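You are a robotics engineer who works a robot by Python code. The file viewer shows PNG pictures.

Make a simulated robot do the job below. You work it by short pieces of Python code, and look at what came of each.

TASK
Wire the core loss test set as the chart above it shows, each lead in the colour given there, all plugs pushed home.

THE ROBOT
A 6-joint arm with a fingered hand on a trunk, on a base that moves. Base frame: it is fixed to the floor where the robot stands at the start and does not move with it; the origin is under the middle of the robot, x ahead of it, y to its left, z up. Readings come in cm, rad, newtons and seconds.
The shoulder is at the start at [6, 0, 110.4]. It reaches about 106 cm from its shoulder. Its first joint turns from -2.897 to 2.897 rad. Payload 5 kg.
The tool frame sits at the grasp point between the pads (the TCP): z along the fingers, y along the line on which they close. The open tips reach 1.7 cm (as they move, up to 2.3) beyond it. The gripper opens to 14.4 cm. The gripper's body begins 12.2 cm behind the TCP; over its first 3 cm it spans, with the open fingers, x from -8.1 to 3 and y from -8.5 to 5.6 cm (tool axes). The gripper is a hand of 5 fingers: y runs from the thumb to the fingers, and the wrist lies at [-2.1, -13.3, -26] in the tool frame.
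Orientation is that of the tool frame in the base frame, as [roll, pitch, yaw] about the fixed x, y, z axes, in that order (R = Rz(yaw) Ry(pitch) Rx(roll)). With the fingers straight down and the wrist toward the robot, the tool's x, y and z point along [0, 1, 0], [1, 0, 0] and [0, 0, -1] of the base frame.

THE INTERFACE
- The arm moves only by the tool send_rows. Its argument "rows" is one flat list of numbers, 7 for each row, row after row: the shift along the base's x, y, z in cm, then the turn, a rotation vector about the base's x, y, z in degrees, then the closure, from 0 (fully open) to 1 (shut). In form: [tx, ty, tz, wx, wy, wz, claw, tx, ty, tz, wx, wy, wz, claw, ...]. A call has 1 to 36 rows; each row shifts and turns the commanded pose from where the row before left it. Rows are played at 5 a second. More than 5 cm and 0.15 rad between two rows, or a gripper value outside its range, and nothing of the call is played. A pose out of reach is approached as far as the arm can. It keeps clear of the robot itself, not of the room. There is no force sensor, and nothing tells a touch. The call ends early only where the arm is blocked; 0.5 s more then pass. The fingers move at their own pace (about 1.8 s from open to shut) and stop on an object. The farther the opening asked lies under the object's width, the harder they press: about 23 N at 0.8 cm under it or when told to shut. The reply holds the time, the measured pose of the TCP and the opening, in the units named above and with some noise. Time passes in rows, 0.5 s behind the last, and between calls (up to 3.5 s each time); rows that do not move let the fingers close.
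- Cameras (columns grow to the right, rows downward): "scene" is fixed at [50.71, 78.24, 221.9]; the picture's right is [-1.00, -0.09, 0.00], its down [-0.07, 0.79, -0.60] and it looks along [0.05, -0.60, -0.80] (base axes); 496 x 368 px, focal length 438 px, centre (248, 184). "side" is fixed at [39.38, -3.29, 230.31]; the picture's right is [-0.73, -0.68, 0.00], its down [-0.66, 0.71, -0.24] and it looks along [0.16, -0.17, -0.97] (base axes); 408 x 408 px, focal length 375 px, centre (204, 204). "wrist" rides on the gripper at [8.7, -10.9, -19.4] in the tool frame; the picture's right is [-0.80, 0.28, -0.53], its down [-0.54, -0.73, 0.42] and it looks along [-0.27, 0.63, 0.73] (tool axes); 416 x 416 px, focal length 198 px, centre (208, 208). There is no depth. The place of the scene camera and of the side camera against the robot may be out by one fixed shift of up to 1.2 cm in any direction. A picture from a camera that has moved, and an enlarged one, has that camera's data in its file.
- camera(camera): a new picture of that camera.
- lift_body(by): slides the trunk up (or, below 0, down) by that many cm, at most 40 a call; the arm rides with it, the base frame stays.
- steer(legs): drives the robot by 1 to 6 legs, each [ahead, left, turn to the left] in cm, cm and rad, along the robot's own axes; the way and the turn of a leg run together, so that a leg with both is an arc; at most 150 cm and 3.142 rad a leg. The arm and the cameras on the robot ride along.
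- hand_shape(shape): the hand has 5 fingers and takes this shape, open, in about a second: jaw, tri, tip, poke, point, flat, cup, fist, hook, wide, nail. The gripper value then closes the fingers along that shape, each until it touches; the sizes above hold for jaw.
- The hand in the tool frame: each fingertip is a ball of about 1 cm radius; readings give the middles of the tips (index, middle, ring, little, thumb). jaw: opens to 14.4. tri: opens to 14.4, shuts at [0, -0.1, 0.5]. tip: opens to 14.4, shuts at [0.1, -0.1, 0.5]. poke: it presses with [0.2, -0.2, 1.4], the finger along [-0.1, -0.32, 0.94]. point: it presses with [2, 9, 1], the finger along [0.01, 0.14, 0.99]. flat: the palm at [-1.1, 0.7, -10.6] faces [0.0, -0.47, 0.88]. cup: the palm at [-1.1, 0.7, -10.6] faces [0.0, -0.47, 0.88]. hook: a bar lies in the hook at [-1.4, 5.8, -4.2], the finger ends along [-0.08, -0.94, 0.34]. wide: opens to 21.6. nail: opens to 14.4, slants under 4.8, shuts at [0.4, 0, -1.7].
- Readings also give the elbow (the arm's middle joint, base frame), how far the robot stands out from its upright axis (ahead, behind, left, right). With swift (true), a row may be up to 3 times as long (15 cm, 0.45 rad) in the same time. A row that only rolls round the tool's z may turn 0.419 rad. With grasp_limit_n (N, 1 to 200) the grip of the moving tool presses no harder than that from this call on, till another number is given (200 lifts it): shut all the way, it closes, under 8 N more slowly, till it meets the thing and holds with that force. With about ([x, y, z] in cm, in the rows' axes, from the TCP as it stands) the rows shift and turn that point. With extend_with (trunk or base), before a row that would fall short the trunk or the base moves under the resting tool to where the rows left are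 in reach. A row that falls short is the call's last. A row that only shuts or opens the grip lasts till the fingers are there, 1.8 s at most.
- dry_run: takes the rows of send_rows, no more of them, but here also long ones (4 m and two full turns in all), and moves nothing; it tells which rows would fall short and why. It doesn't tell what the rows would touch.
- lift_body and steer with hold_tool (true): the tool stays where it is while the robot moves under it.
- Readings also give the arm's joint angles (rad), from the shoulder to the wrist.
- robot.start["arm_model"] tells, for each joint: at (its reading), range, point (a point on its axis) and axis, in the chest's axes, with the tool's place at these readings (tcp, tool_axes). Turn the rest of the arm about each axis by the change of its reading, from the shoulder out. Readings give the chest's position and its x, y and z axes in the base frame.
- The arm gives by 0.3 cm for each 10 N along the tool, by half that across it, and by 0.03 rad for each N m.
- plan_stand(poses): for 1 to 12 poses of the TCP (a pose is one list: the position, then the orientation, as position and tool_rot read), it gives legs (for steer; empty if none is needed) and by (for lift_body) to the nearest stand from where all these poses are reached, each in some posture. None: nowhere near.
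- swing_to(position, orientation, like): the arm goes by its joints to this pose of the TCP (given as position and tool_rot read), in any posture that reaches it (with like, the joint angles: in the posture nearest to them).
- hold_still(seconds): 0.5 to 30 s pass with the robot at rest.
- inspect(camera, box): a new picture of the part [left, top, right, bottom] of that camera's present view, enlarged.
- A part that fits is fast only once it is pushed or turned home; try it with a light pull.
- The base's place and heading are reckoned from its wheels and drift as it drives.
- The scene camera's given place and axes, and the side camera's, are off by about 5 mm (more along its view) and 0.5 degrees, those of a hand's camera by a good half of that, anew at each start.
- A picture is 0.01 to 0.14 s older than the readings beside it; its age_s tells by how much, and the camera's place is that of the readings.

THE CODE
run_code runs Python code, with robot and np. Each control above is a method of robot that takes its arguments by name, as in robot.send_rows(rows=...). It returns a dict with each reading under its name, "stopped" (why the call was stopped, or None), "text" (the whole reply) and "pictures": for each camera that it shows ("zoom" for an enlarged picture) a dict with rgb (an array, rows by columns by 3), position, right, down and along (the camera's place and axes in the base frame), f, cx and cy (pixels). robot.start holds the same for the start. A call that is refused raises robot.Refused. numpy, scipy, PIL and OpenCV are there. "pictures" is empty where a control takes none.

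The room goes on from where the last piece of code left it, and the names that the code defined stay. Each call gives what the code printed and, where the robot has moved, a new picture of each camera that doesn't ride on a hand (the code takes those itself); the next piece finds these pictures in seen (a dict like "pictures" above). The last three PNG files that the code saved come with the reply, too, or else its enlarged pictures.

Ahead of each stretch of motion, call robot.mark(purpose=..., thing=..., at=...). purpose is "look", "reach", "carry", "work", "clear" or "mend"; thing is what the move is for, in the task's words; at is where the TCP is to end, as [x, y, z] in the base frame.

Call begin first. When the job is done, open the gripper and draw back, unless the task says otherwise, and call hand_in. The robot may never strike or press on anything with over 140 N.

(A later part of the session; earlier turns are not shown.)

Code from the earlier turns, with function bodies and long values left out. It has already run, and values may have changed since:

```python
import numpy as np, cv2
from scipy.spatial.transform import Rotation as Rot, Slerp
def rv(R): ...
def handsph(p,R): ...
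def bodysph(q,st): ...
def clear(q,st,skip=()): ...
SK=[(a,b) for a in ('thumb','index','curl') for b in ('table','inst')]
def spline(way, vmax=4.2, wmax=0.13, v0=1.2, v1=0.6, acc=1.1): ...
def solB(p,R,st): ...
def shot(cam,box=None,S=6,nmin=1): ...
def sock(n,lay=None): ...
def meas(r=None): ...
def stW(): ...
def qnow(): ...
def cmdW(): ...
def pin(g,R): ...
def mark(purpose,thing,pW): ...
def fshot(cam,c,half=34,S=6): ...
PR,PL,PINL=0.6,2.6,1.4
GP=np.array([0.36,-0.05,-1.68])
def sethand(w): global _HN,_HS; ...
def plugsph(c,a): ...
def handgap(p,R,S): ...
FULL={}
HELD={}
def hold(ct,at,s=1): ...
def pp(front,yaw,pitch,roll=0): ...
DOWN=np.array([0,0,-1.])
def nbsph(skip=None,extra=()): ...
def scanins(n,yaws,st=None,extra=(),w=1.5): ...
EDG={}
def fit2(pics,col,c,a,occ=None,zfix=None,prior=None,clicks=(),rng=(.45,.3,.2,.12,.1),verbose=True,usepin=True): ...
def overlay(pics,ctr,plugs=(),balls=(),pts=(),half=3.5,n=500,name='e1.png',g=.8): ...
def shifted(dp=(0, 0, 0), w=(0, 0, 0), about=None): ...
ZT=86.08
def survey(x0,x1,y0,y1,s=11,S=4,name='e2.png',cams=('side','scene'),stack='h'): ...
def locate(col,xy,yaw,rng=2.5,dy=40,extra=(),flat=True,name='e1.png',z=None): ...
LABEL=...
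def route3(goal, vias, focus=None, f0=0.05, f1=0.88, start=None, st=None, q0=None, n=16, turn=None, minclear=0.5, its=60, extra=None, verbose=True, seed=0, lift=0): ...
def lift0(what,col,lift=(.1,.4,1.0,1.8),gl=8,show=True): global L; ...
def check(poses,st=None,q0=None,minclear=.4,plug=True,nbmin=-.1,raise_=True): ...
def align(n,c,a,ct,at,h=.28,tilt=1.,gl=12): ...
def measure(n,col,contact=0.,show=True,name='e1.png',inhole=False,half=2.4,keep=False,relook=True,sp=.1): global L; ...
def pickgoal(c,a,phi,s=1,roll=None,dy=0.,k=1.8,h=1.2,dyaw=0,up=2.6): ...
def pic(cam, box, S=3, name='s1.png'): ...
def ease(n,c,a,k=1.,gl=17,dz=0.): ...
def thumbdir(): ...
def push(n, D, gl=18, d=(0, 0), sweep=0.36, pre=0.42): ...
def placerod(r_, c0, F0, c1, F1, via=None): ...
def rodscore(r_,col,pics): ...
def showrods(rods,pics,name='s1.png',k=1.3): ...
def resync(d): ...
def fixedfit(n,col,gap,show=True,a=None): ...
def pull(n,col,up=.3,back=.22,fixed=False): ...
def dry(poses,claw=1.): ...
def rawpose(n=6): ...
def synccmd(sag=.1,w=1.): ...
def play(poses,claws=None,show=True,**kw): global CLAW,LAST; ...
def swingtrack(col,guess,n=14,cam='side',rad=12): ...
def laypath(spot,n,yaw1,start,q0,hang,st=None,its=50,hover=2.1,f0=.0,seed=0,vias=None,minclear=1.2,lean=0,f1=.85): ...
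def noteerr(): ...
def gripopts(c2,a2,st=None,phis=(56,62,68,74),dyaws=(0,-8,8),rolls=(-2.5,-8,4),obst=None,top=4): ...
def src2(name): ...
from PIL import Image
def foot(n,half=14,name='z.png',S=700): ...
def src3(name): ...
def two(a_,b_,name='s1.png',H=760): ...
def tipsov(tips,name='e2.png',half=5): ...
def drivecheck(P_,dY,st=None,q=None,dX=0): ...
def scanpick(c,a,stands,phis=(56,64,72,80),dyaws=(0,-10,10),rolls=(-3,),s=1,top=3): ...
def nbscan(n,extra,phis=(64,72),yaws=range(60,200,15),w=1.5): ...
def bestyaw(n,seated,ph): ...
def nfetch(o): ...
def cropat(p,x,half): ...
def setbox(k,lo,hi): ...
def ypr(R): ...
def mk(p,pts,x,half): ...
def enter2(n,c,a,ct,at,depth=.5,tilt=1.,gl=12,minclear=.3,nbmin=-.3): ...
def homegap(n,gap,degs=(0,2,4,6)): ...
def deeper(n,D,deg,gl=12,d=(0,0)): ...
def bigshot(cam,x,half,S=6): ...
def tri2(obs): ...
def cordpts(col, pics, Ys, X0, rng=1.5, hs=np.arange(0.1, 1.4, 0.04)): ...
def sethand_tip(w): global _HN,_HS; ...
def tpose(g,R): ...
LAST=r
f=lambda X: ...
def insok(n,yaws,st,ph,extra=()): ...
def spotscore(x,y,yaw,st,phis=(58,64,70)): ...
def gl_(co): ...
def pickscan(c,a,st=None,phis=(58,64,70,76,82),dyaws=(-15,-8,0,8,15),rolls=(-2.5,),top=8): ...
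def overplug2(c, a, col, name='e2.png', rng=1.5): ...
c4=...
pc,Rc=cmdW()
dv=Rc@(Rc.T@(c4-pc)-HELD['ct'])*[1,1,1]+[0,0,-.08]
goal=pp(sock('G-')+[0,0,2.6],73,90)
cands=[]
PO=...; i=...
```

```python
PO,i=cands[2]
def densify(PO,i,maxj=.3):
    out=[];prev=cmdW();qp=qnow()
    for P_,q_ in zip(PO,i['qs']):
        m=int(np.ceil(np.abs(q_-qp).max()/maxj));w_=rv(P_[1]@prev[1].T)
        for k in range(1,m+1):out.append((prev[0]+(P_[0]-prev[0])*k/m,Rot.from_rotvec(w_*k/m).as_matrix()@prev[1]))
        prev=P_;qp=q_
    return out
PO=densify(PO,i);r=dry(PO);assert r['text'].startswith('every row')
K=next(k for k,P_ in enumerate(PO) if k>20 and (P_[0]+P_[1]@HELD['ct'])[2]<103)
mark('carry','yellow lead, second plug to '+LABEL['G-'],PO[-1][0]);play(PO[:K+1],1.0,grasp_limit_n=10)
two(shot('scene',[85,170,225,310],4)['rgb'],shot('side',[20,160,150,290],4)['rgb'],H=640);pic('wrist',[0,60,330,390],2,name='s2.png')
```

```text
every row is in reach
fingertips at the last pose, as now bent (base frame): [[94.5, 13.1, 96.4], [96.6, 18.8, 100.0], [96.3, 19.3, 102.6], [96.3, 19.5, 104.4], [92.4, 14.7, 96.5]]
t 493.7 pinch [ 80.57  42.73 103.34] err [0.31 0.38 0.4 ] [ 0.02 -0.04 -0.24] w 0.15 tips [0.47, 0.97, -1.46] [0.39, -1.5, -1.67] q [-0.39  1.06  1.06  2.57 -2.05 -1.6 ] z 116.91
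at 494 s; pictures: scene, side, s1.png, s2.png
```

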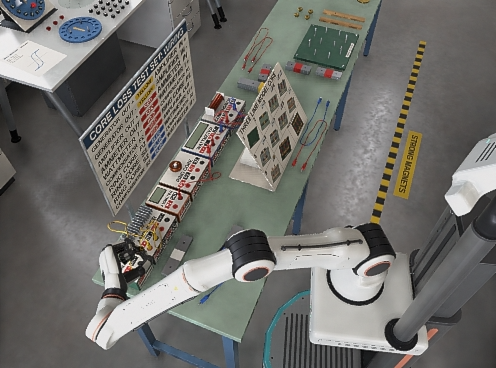

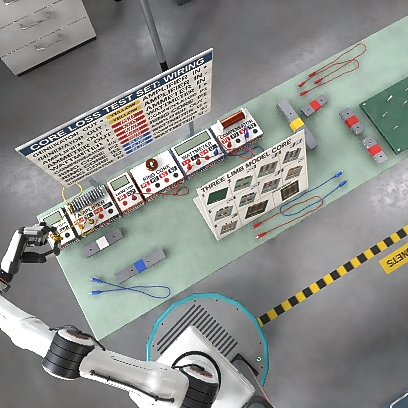

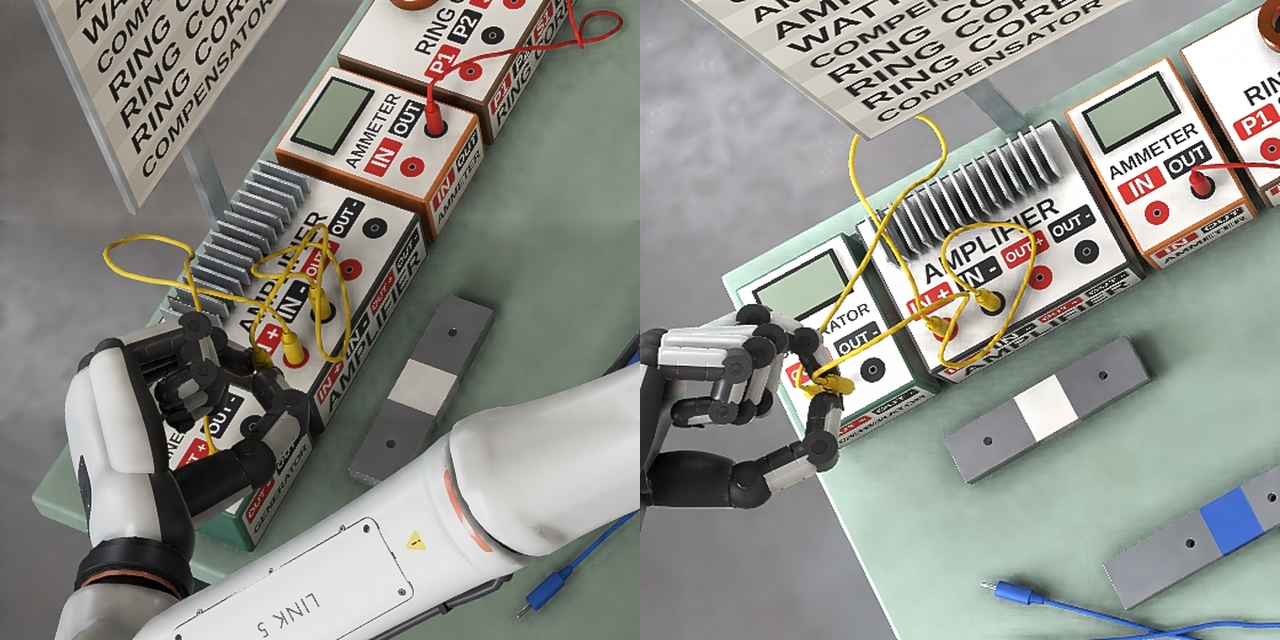

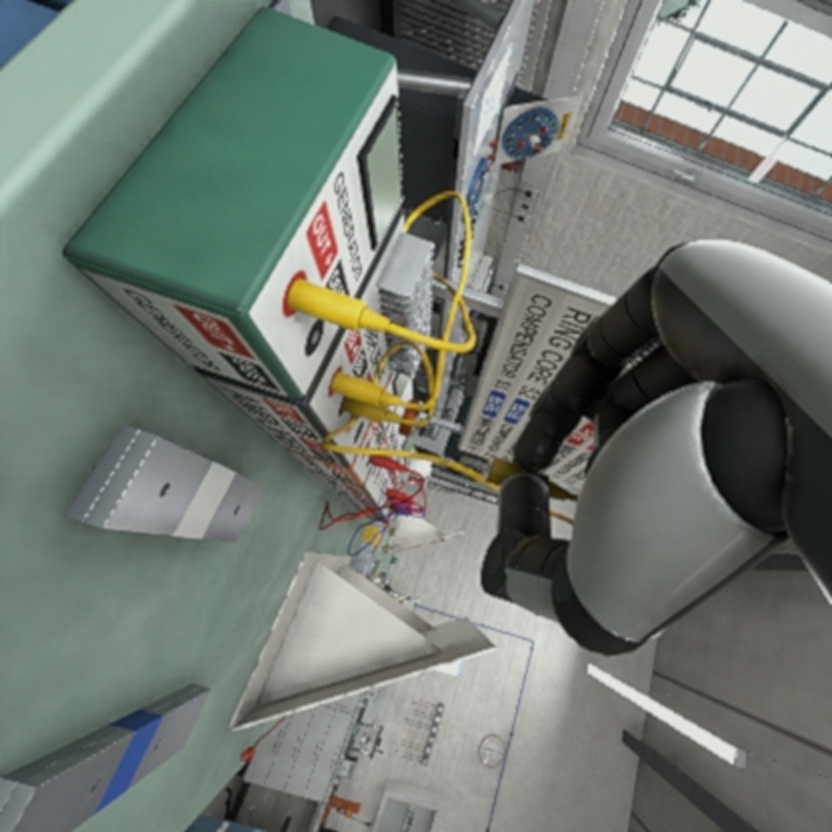

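```python
so=sock('G-');play(PO[K+1:],1.0,grasp_limit_n=10)
c,a,ct,at=measure('G-','y')
```

```text
t 495.0 pinch [83.87 42.17 96.78] err [0.1  0.51 0.34] [-0.23 -0.01 -0.16] w 0.18 tips [0.47, 0.97, -1.46] [0.34, -1.54, -1.66] q [-0.36  1.31  0.77  2.57 -2.06 -1.65] z 116.91
sockets 1 / 1 dvW [0.43 0.12 0.15] [-0.17  0.01  0.26] med 0.6
n [32, 45, 0] inl 76 dw [-0.37 -0.55 -0.18] | in hand [ 1.77 -0.33 -0.53] phi 70.0 side -2.6 moved tip [-0.06  0.16  0.17] | tip-sock [ 0.26 -0.63  1.25] sd [0.04 0.04] gap 2.65 lean [-0.59  2.29]
at 495 s; pictures: scene, side, e1.png
```

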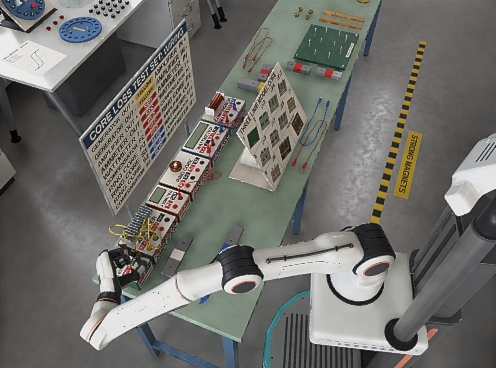

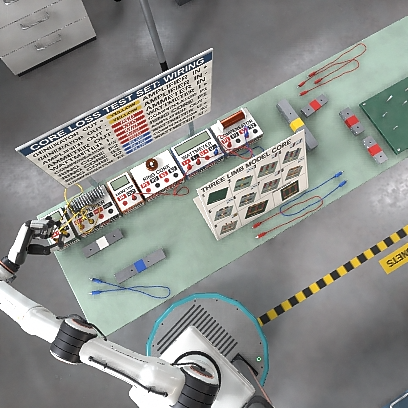

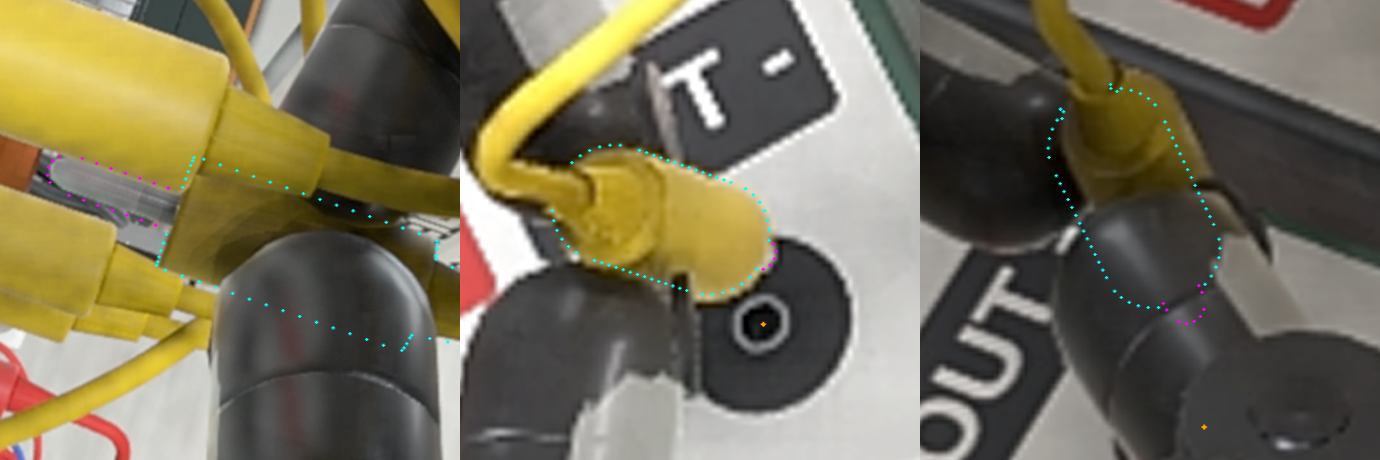

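```python
PF_=[fshot(k,c-1.3*a) for k in ('side','scene')];pc,Rc=cmdW();sethand(.3)
oc=handsph(pc+(c-(pc+Rc@ct))+[-.05,-.2,0],Rc);oc[:,3]-=.15
c5,a5=fit2(PF_,'y',c+[-.1,-.15,0],a,occ=oc,usepin=False,prior=lambda c_,a_:np.r_[(a_-a)[:2]/.03],rng=(.35,.25,.15,.1))
print('tip-sock',c5+PINL*a5-so,'lean',np.degrees(-a5[:2]),'cmd front',pc+Rc@ct)
overlay(PF_,c5-1.3*a5,[(c5,a5)],pts=[so],half=2.8,n=460);pic('wrist',[60,100,280,320],3,name='s2.png')
```

```text
plug c [83.43 40.62 95.04] yaw -48.9 pitch 87.9 n [36, 27] inl 60 tip sd [0.04 0.03 0.04] ang sd [0.58 0.72]
tip-sock [ 0.13 -0.66  1.52] lean [-1.35  1.55] cmd front [83.42 41.08 94.74]
at 495 s; pictures: e1.png, s2.png
```

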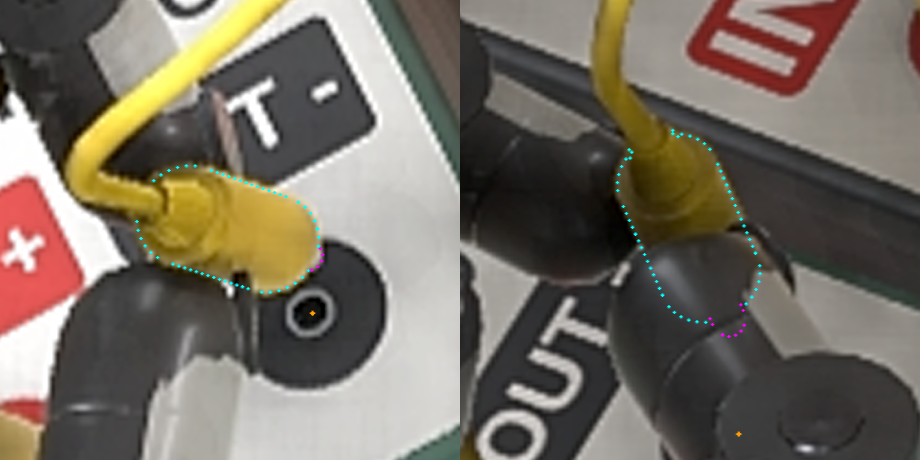

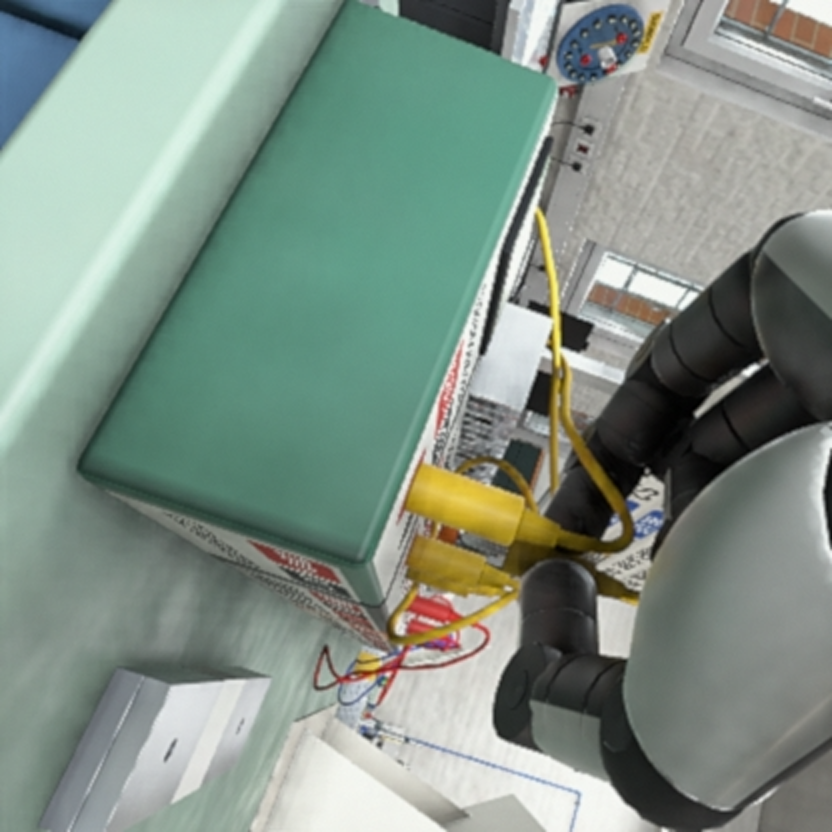

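```python
def fixedheld(n,col,c,a,name='e1.png',inhole=False,sa=.03):
    so=sock(n);P=[fshot(k,c-1.3*a) for k in ('side','scene')];pc,Rc=cmdW();ft=np.array(LAST['fingertips']);sethand(ft[0,1]-ft[4,1]-2.0)
    oc=np.vstack([handsph(c-Rc@HELD['ct'],Rc),bodysph(qnow(),stW())[0]]);oc[:,3]-=.15
    pr=(lambda c_,a_:np.r_[(a_-a)[:2]/sa,(c_+a_*(c_[2]-so[2])-so)[:2]/.04]) if inhole else (lambda c_,a_:(a_-a)[:2]/sa)
    c5,a5=fit2(P,col,c,a,occ=oc,usepin=not inhole,prior=pr,rng=(.35,.25,.15,.1),verbose=False)
    print('n',[len(o[0]) for o in EDG['obs']],'tip-sock',c5+PINL*a5-so,'sd',EDG['tipsd'],'gap %.2f'%(c5[2]-so[2]),'lean',np.degrees(-a5[:2]))
    if name:overlay(P,c5-1.*a5,[(c5,a5)],pts=[so],half=2.8,n=460,name=name)
    return c5,a5
am=(a5+a)/2;am/=np.linalg.norm(am);at=Rc.T@am
align('G-',c5,am,ct,at,h=.35)
c,a=fixedheld('G-','y',so+[0,0,1.75],DOWN)
```

```text
n 4 lim 0.29 man 6.3 jump 0.01 clear 3.7 palm-inst@3 seated 1.1 plug 9.0
t 496.1 pinch [83.95 42.81 95.53] err [0.24 0.58 0.24] [-0.    0.17 -0.22] w 0.08 tips [0.63, 0.94, -1.47] [0.27, -1.6, -1.71] q [-0.36  1.33  0.74  2.59 -2.04 -1.68] z 116.91
n [40, 26] tip-sock [-0.02  0.12  0.17] sd [0.03 0.03 0.04] gap 1.57 lean [ 1.17 -0.95]
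at 496 s; pictures: scene, side, e1.png
```

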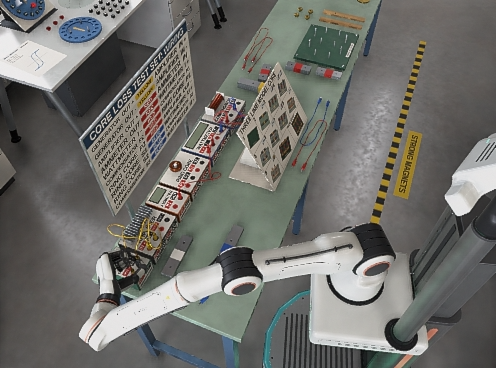

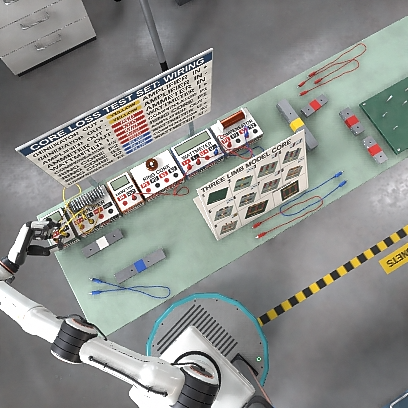

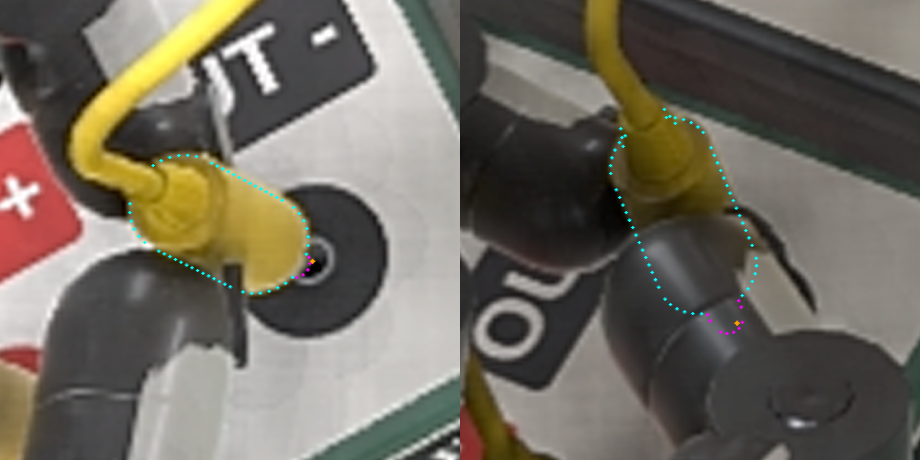

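```python
am=a*.5+DOWN*.5;am/=np.linalg.norm(am);cm=so+[-.02,.08,.24]-PINL*am;pc,Rc=cmdW();at=Rc.T@am
enter2('G-',cm,am,ct,at,depth=.5)
c,a=fixedheld('G-','y',so+[0,0,1.0],DOWN,inhole=True);pc,Rc=cmdW();hold(ct,Rc.T@a,1);homegap('G-',c[2]-so[2]);foot('G-',half=20)
```

```text
n 4 lim 0.30 man 6.3 jump 0.01 clear 3.0 palm-inst@3 seated 0.7 plug 9.0
t 497.5 pinch [83.92 42.67 94.7 ] err [0.22 0.5  0.15] [ 0.21 -0.26 -0.34] w 0.08 tips [0.63, 0.94, -1.47] [0.27, -1.6, -1.71] q [-0.36  1.34  0.73  2.58 -2.05 -1.66] z 116.91
n [30, 26] tip-sock [-0.    0.   -0.38] sd [0.03 0.03 0.04] gap 1.02 lean [ 1.45 -1.7 ]
0 phi 71 nb 0.0 curl env 2.0 palm-inst lim 0.3
2 phi 69 nb 0.1 curl env 2.2 palm-inst lim 0.3
4 phi 67 nb 0.1 curl env 2.4 palm-inst lim 0.3
6 phi 65 nb 0.1 curl env 2.7 palm-inst lim 0.31
at 498 s; pictures: scene, side, e1.png, z.png
```

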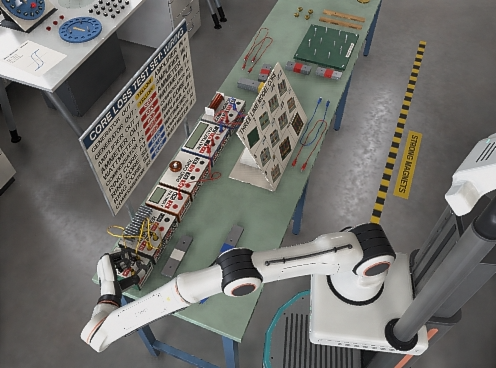

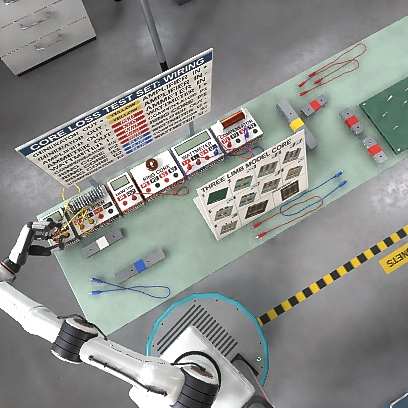

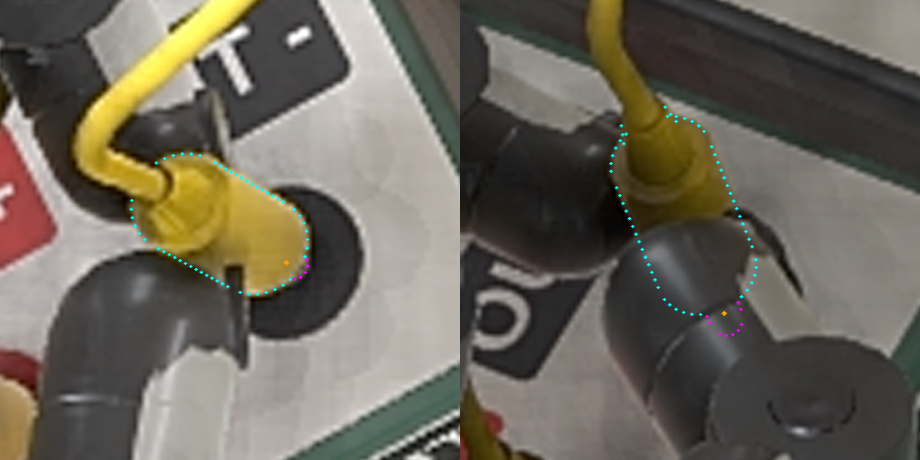

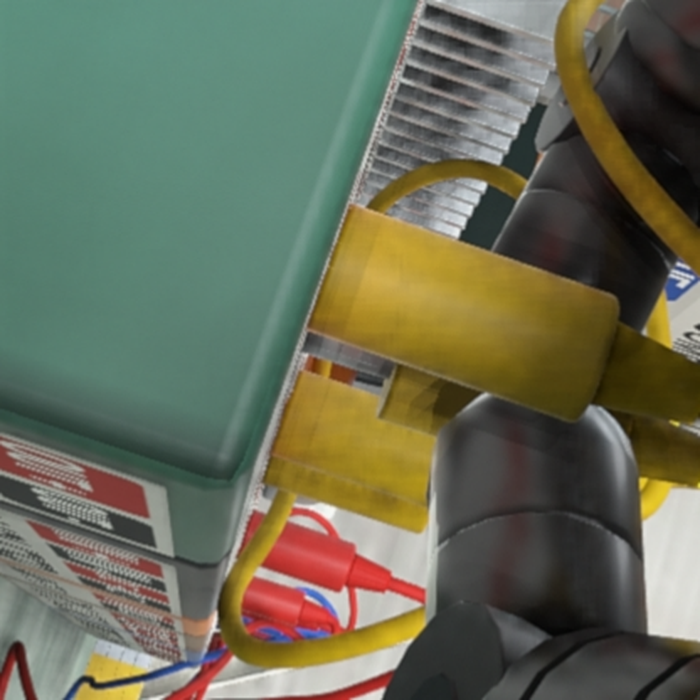

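```python
sethand(.4);dT=c-(pc+Rc@ct);print('true-cmd',dT,handgap(pc+dT+[-.08,.1,-1.05],Rc,nbsph()))
push('G-',1.1,gl=16,d=(-.05,.08),sweep=.24)
c,a=fixedheld('G-','y',so+[0,0,.1],DOWN,inhole=True);foot('G-',half=14)
```

```text
true-cmd [ 0.05 -0.43  0.3 ] {'palm': 3.47, 'thumb': 1.24, 'index': 2.67, 'curl': 0.18, 'cam': 15.9}
t 499.4 pinch [83.89 42.8  93.72] err [0.46 0.49 0.68] [ 0.47 -0.36 -0.74] w 0.0 tips [0.68, 0.87, -1.45] [0.15, -1.54, -1.71] q [-0.36  1.37  0.7   2.59 -2.05 -1.65] z 116.91
n [28, 33] tip-sock [ 0.03  0.04 -1.09] sd [0.03 0.03 0.04] gap 0.31 lean [-0.3  -2.04]
at 500 s; pictures: scene, side, e1.png, z.png
```

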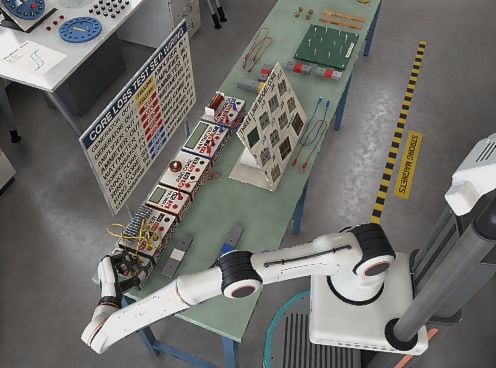

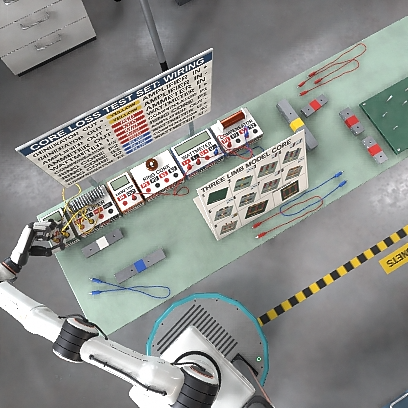

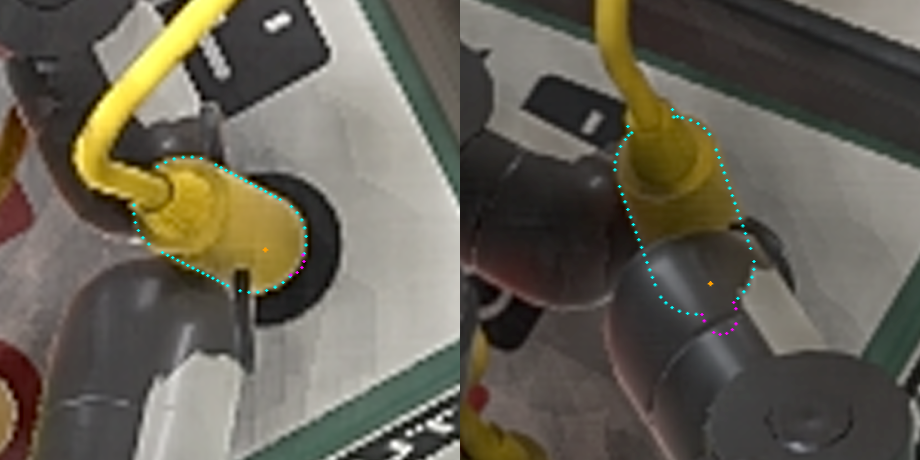

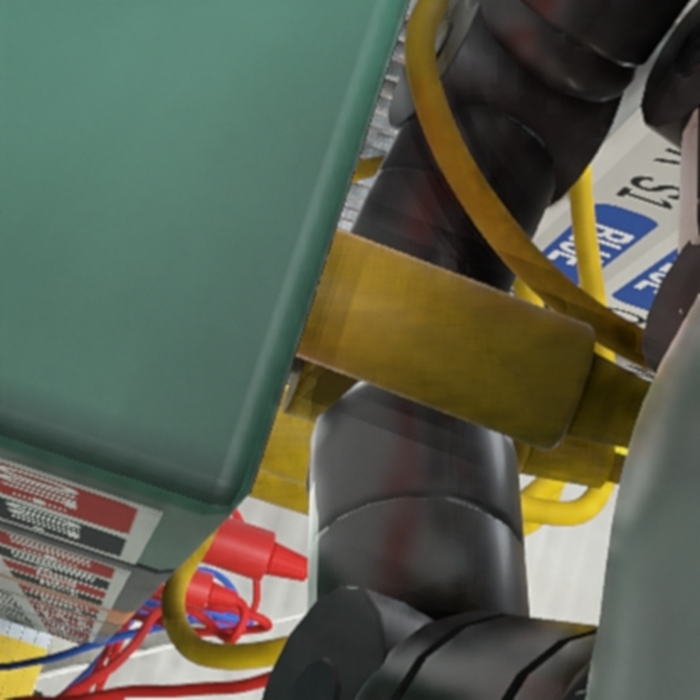

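```python
ease('G-',c,a,k=1.1,gl=17,dz=-.03)
c,a=fixedheld('G-','y',so+[0,0,.1],DOWN,inhole=True);foot('G-',half=14)
```

```text
ease [0.02 0.14]
t 500.7 pinch [83.78 42.92 93.59] err [0.33 0.47 0.58] [ 0.37 -0.43 -0.81] w 0.0 tips [0.56, 0.9, -1.52] [0.15, -1.54, -1.71] q [-0.36  1.38  0.69  2.59 -2.05 -1.64] z 116.92
n [24, 31] tip-sock [ 0.03  0.01 -1.06] sd [0.03 0.03 0.04] gap 0.34 lean [-1.88 -0.28]
at 501 s; pictures: scene, side, e1.png, z.png
```

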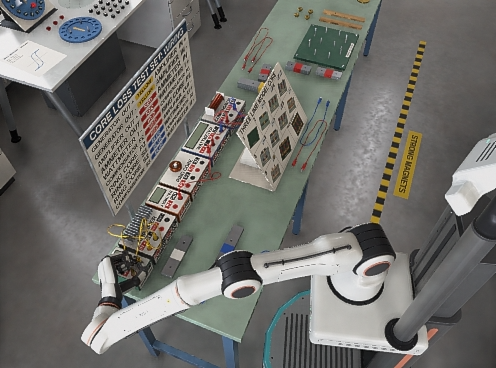

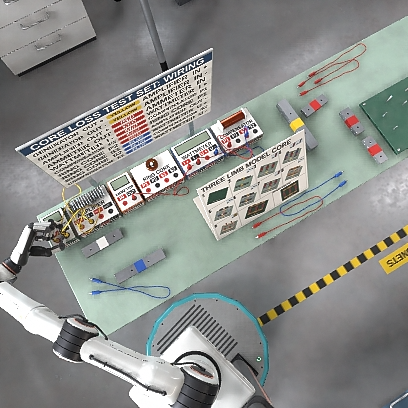

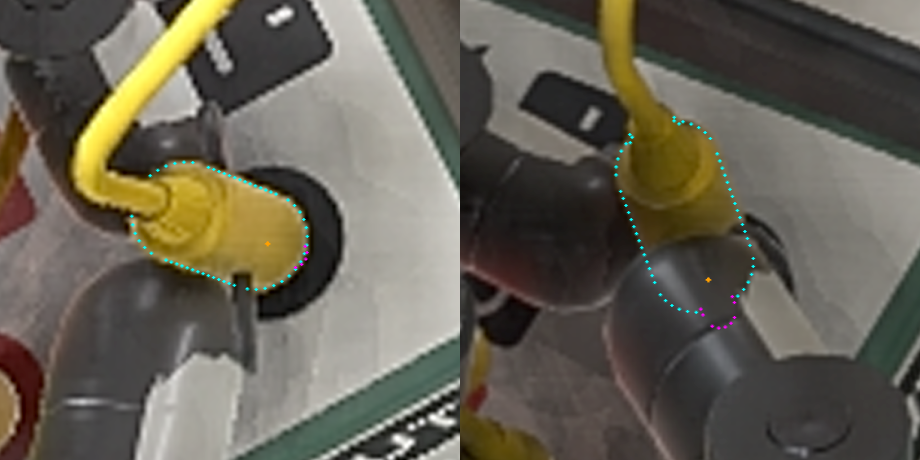

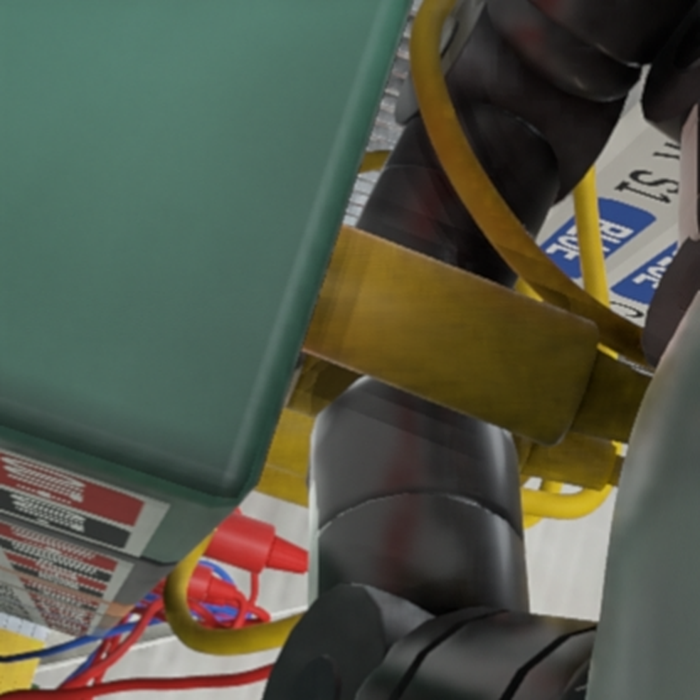

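```python
def regrip2(n,col,c,a,dT,phi=62,k=2.0,yaw=None,off=.1,claw=.845,lag=None):
    pc,Rc=cmdW();lag=max(0,meas()[0][2]-pc[2]-dT[2]) if lag is None else lag;yaw=ypr(Rc)[0] if yaw is None else yaw
    f=np.radians(phi);at=np.array([np.sin(f),0,np.cos(f)]);hold(GP+[0,-.15,0]+k*at+off*np.array([-at[2],0,at[0]]),at,1)
    p1,R1=pp(c-dT,yaw,90)
    P=[(pc+[0,0,lag*.7],Rc),(pc+[0,0,lag],Rc),(pc+[0,0,lag+.05],Rc)];g0=P[-1][0]+Rc@GP;g1=p1+R1@GP;w=rv(R1@Rc.T);m=max(3,int(np.ceil(np.linalg.norm(w)/.05)))
    for i in range(m):
        u=(i+1)/m;P.append(pin(g0+(g1-g0)*[u,u,min(1,1.5*u)],Rot.from_rotvec(w*u).as_matrix()@Rc))
    sethand(2.2);check(P[3:],plug=False,minclear=.1,nbmin=-.5);print('end',handgap(P[-1][0]+dT,P[-1][1],nbsph(n)))
    mark('mend','plug in '+LABEL[n],P[-1][0]);play(P,claw,grasp_limit_n=6)
dT=np.array([.05,-.43,.22])
regrip2('G-','y',so+[0,0,.32],DOWN,dT,phi=62,k=2.0,yaw=72)
c,a=fixedheld('G-','y',so+[0,0,.3],DOWN,inhole=True);foot('G-',half=20)
ft=np.array(LAST['fingertips']);t,Rr=cmdW();tipsov([t+Rr@ft[0]+dT,t+Rr@ft[4]+dT],half=4)
```

```text
n 4 lim 0.27 man 6.4 jump 0.04 clear 2.4 palm-inst@0 seated 0.0 plug 9.0
end {'palm': 3.35, 'thumb': 1.98, 'index': 3.69, 'curl': 1.32, 'cam': 15.62}
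t 502.5 pinch [83.5  42.19 94.34] err [0.05 0.47 0.11] [ 0.1  -0.28 -0.2 ] w 2.32 tips [0.39, 2.2, -1.54] [0.3, -2.21, -1.8] q [-0.33  1.21  0.89  2.6  -1.87 -1.66] z 116.91
n [40, 40] tip-sock [ 0.06 -0.02 -1.02] sd [0.03 0.03 0.04] gap 0.38 lean [-1.32  1.26]
at 503 s; pictures: scene, side, e1.png, z.png, e2.png
```

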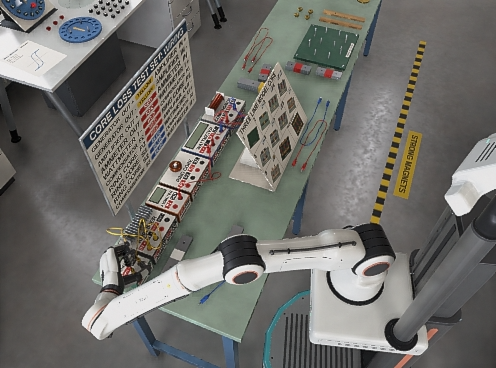

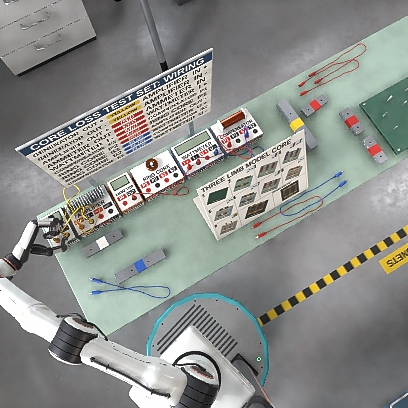

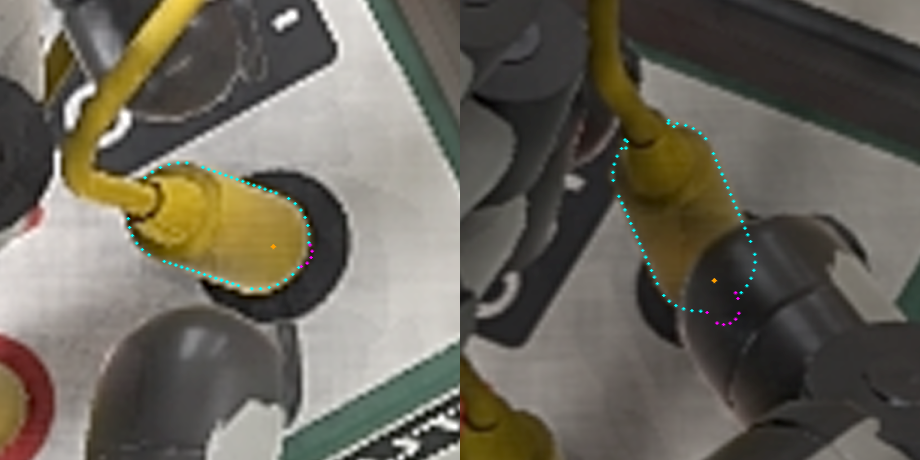

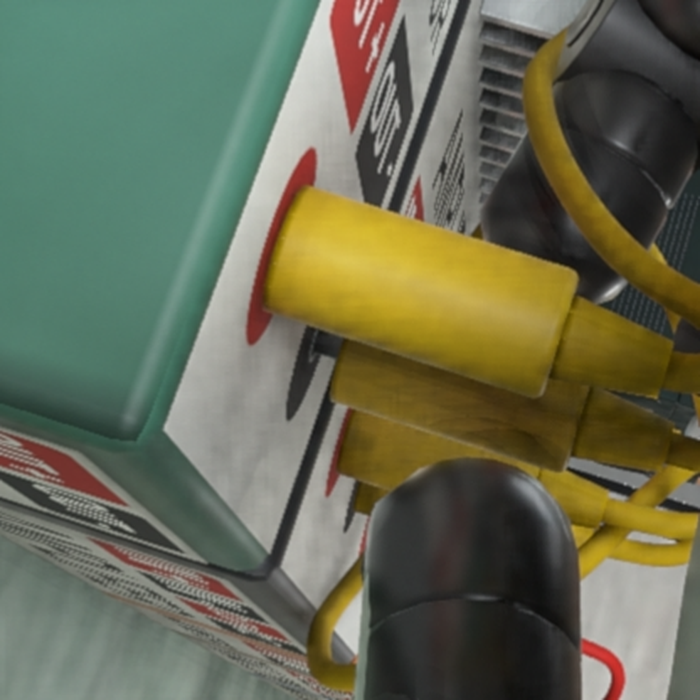

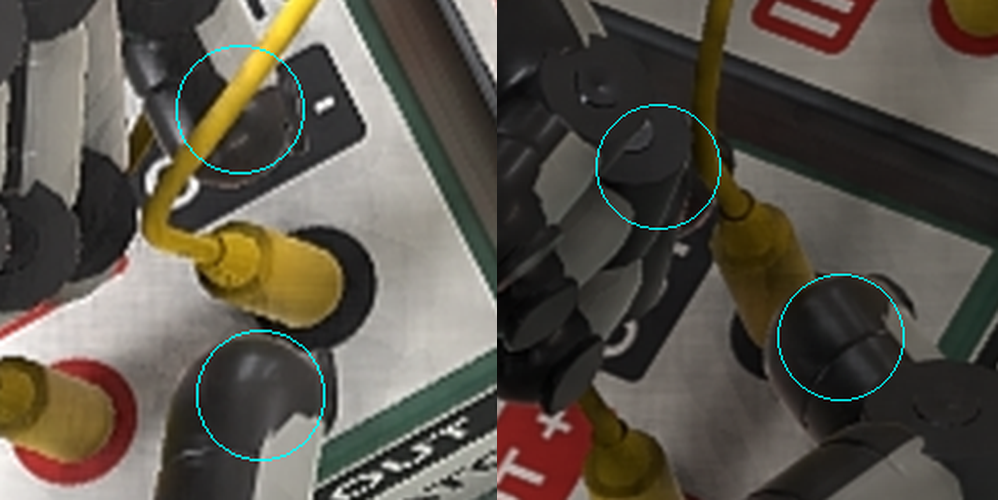

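```python
play([cmdW()],1.0,grasp_limit_n=10)
c,a=fixedheld('G-','y',so+[0,0,.33],DOWN,inhole=True)
```

```text
t 504.2 pinch [83.52 42.19 94.31] err [0.06 0.47 0.08] [ 0.07 -0.35 -0.33] w 0.66 tips [0.45, 1.16, -1.64] [0.26, -1.58, -1.74] q [-0.33  1.21  0.89  2.6  -1.88 -1.66] z 116.91
n [35, 19] tip-sock [ 0.   -0.04 -0.93] sd [0.03 0.03 0.04] gap 0.47 lean [-0.45  1.38]
at 504 s; pictures: scene, side, e1.png
```

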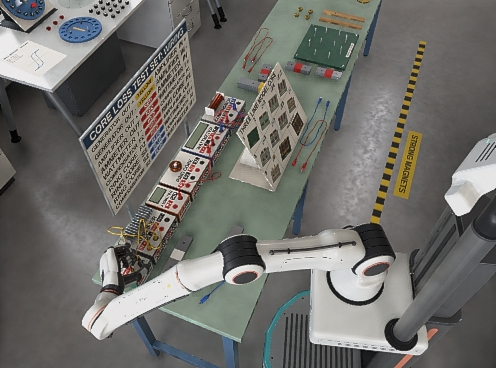

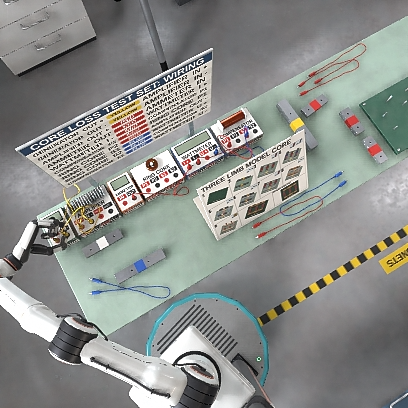

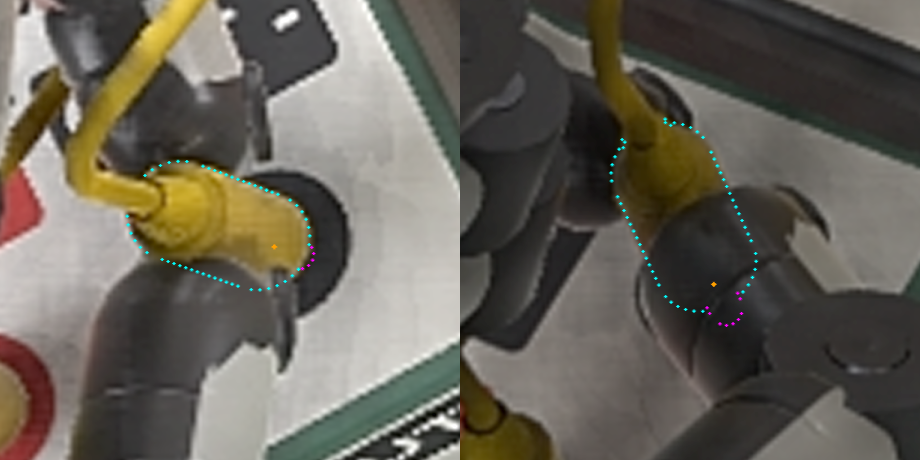

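```python
push('G-',.45,gl=19,d=(0,-.02),sweep=.24)
c,a=fixedheld('G-','y',so+[0,0,.1],DOWN,inhole=True);foot('G-',half=14)
```

```text
t 505.6 pinch [83.63 42.24 93.9 ] err [0.4  0.47 0.54] [-0.01 -0.58 -0.34] w 0.62 tips [0.45, 1.16, -1.64] [0.15, -1.55, -1.88] q [-0.34  1.23  0.88  2.6  -1.88 -1.65] z 116.91
n [31, 16] tip-sock [ 0.01 -0.03 -1.39] sd [0.04 0.03 0.04] gap 0.00 lean [0.05 2.37]
at 506 s; pictures: scene, side, e1.png, z.png
```

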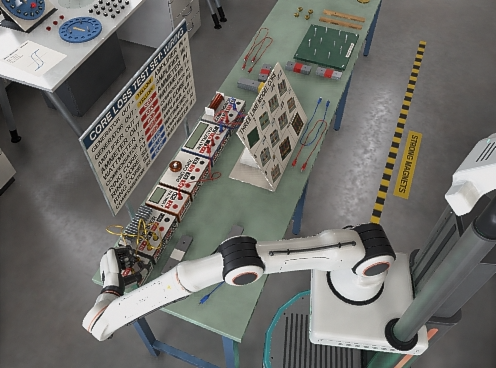

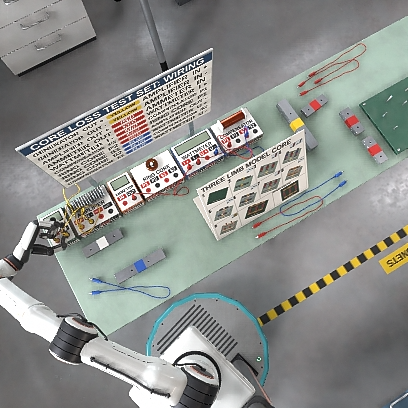

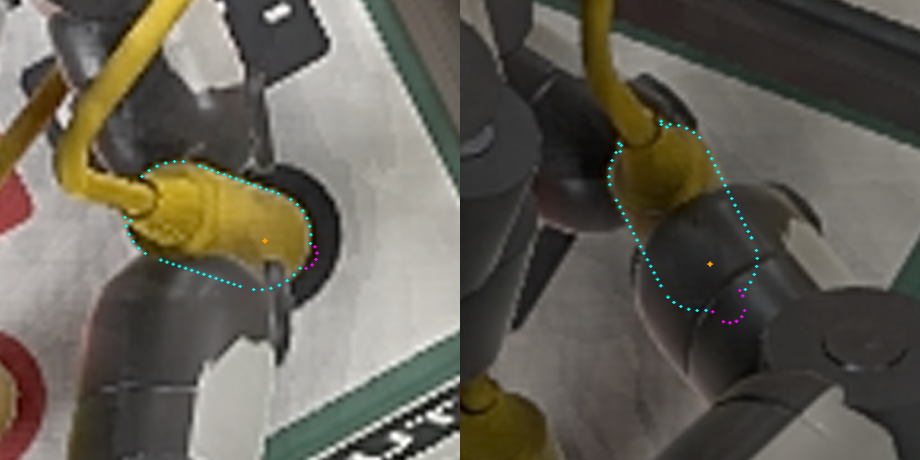

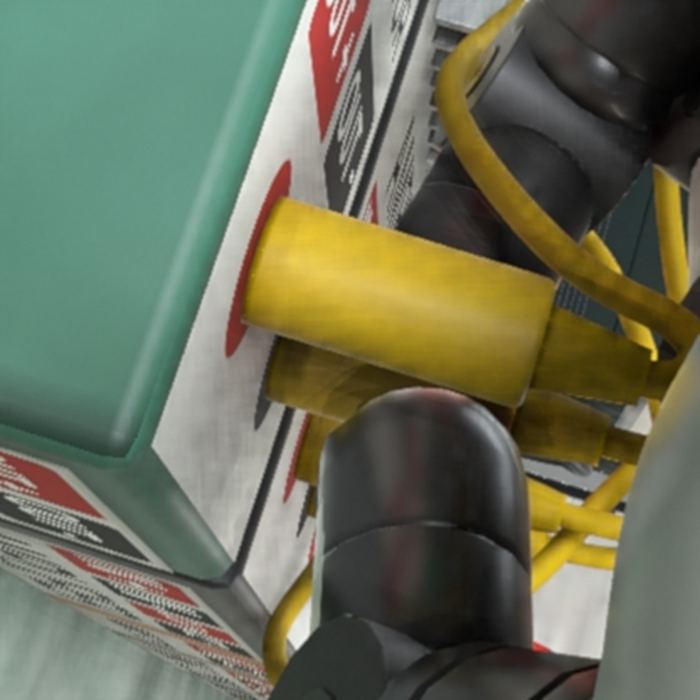

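```python
def pull2(n,up=.3,back=.2,base=0.):
    lag=max(0,meas()[0][2]-cmdW()[0][2]-base);d=-thumbdir()*back;mark('work','plug in '+LABEL[n],cmdW()[0]+[0,0,up+lag])
    play([shifted(d*.6+[0,0,lag*.7]),shifted(d+[0,0,lag+up*.5]),shifted(d+[0,0,lag+up])],1.0,grasp_limit_n=4)
pull2('G-',base=.08)
c,a=fixedheld('G-','y',so+[0,0,.05],DOWN,inhole=True,name=None);foot('G-',half=14,S=500)
survey(42,80,10,52,s=16)
```

```text
t 506.7 pinch [83.58 42.44 93.88] err [ 0.15  0.72 -0.22] [-0.23  0.   -0.39] w 0.45 tips [0.48, 1.24, -1.46] [0.36, -1.62, -1.82] q [-0.33  1.22  0.88  2.61 -1.88 -1.66] z 116.9
n [33, 20] tip-sock [ 0.01 -0.05 -1.32] sd [0.04 0.03 0.04] gap 0.07 lean [-0.88  1.92]
at 507 s; pictures: scene, side, z.png, e2.png
```

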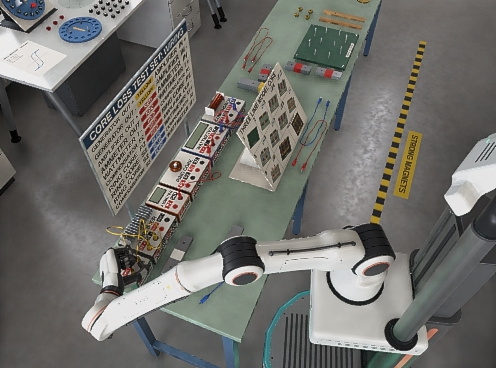

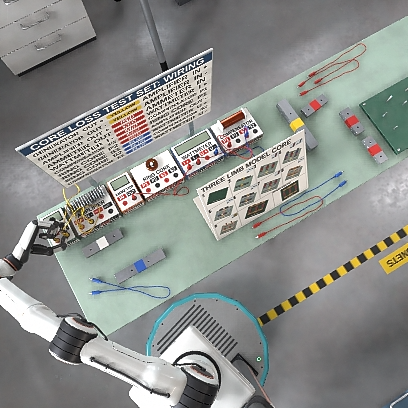

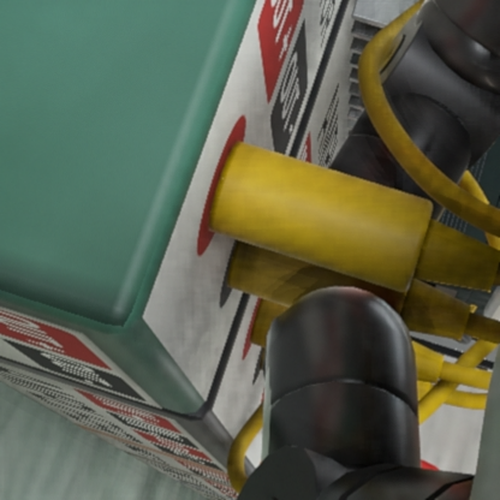

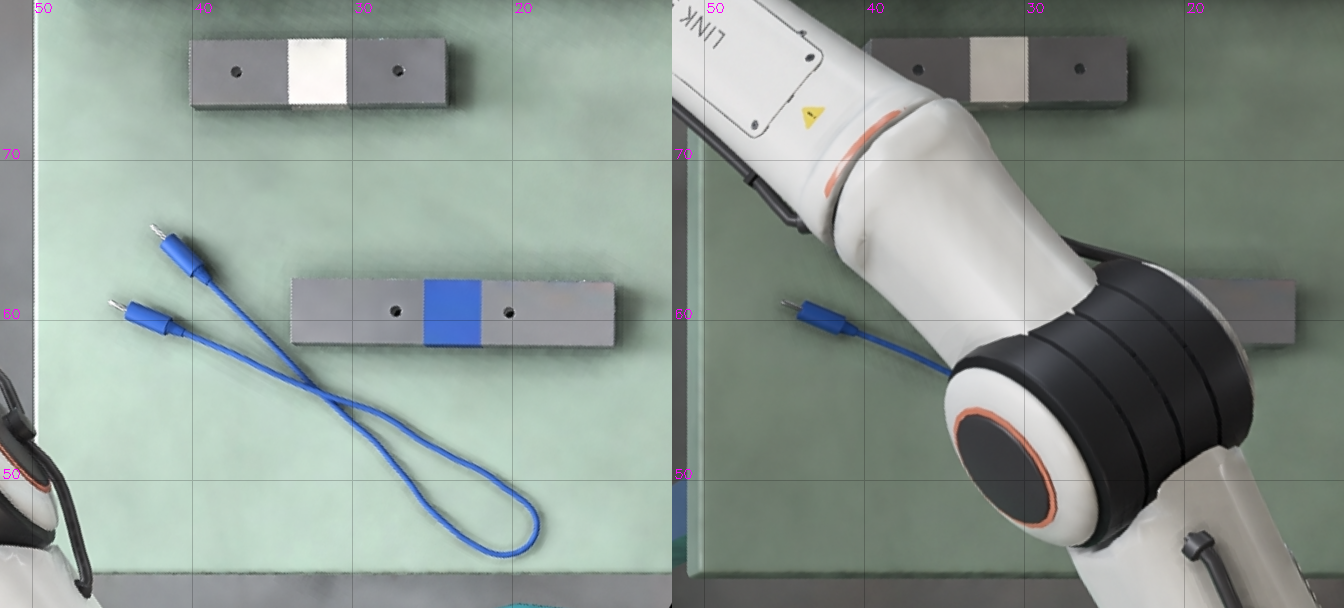

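```python
FULL['G-']='y'
cP,aP=locate('b',(60.8,44),68,name=None);cQ,aQ=locate('b',(64.7,41.5),48,name=None)
Image.fromarray(cropat(bigshot('side',[55.5,32,ZT],4,14),[55.5,32,ZT+.3],3.5)).resize((500,500),Image.LANCZOS).save('s1.png')
sethand(2.2);pickscan(cP,aP,phis=(56,62,68),dyaws=(-6,0,6),rolls=(-5,-2.5),top=4)
_,g,R=pickgoal(cP,aP,62,1,-4,.1,1.85,1.22,0);P_=pin(g,R);print(solB(*P_,stW()),handgap(*P_,plugsph(cQ,aQ)))
for Y in (23.5,10):insok('RS2',(90,100,110,120,130),(12.25,Y,.27,116.85),70)
for Y in (-46,-50,-54,-58):insok('CS2',(232,240,248),(11.5,Y,.27,116.85),70,['RS2'])
```

```text
plug c [60.6  43.94 86.68] yaw 67.3 pitch 0.1 n [76, 0] inl 76 tip sd [0.02 0.02 0.03] ang sd [0.35 0.56]
plug c [64.97 41.55 86.68] yaw 44.7 pitch 0.0 n [75, 0] inl 75 tip sd [0.02 0.02 0.03] ang sd [0.36 0.56]
(-0.46, 68, -6, -2.5, '1.6 curl-bl', 'inst 14.6 nb 16.8 lim -0.02 man 7')
(-0.48, 68, 0, -2.5, '1.6 curl-bl', 'inst 14.2 nb 16.3 lim -0.04 man 7')
(-0.53, 68, -6, -5, '1.7 curl-bl', 'inst 14.7 nb 16.9 lim -0.03 man 7')
(-0.58, 68, 0, -5, '1.7 curl-bl', 'inst 14.3 nb 16.4 lim -0.05 man 8')
[-0.15  0.44  2.64  0.55 -0.92  0.89] {'palm': 6.38, 'thumb': 4.66, 'index': -0.32, 'curl': 1.4, 'cam': 21.59}
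RS2 st 24 90: l0.77 m10 c-0.4 index-ring nb4.3 | 100: l0.66 m10 c-0.3 index-ring nb5.2 | 110: l0.58 m11 c0.2 index-ring nb4.9 | 120: l0.54 m11 c1.1 index-ring nb4.6 | 130: l0.54 m11 c2.1 index-ring nb4.2
RS2 st 10 90: l0.76 m11 c-0.4 index-ring nb4.3 | 100: l0.63 m11 c-0.3 index-ring nb5.2 | 110: l0.52 m11 c0.2 index-ring nb4.9 | 120: l0.44 m11 c1.1 index-ring nb4.6 | 130: l0.40 m11 c2.1 index-ring nb4.2
CS2 st -46 232: l0.85 m8 c2.1 cam-redC nb2.2 | 240: l0.64 m6 c2.1 cam-redC nb2.5 | 248: l0.35 m4 c2.3 cam-redC nb2.8
CS2 st -50 232: l0.92 m9 c2.1 cam-redC nb2.2 | 240: l0.73 m7 c2.1 cam-redC nb2.5 | 248: l0.48 m5 c2.3 cam-redC nb2.8
CS2 st -54 232: l0.99 m9 c2.1 cam-redC nb2.2 | 240: l0.81 m7 c2.1 cam-redC nb2.5 | 248: l0.58 m5 c2.3 cam-redC nb2.8
CS2 st -58 232: l1.03 m10 c2.1 cam-redC nb2.2 | 240: l0.88 m8 c2.1 cam-redC nb2.5 | 248: l0.67 m6 c2.3 cam-redC nb2.8
at 507 s; pictures: s1.png
```

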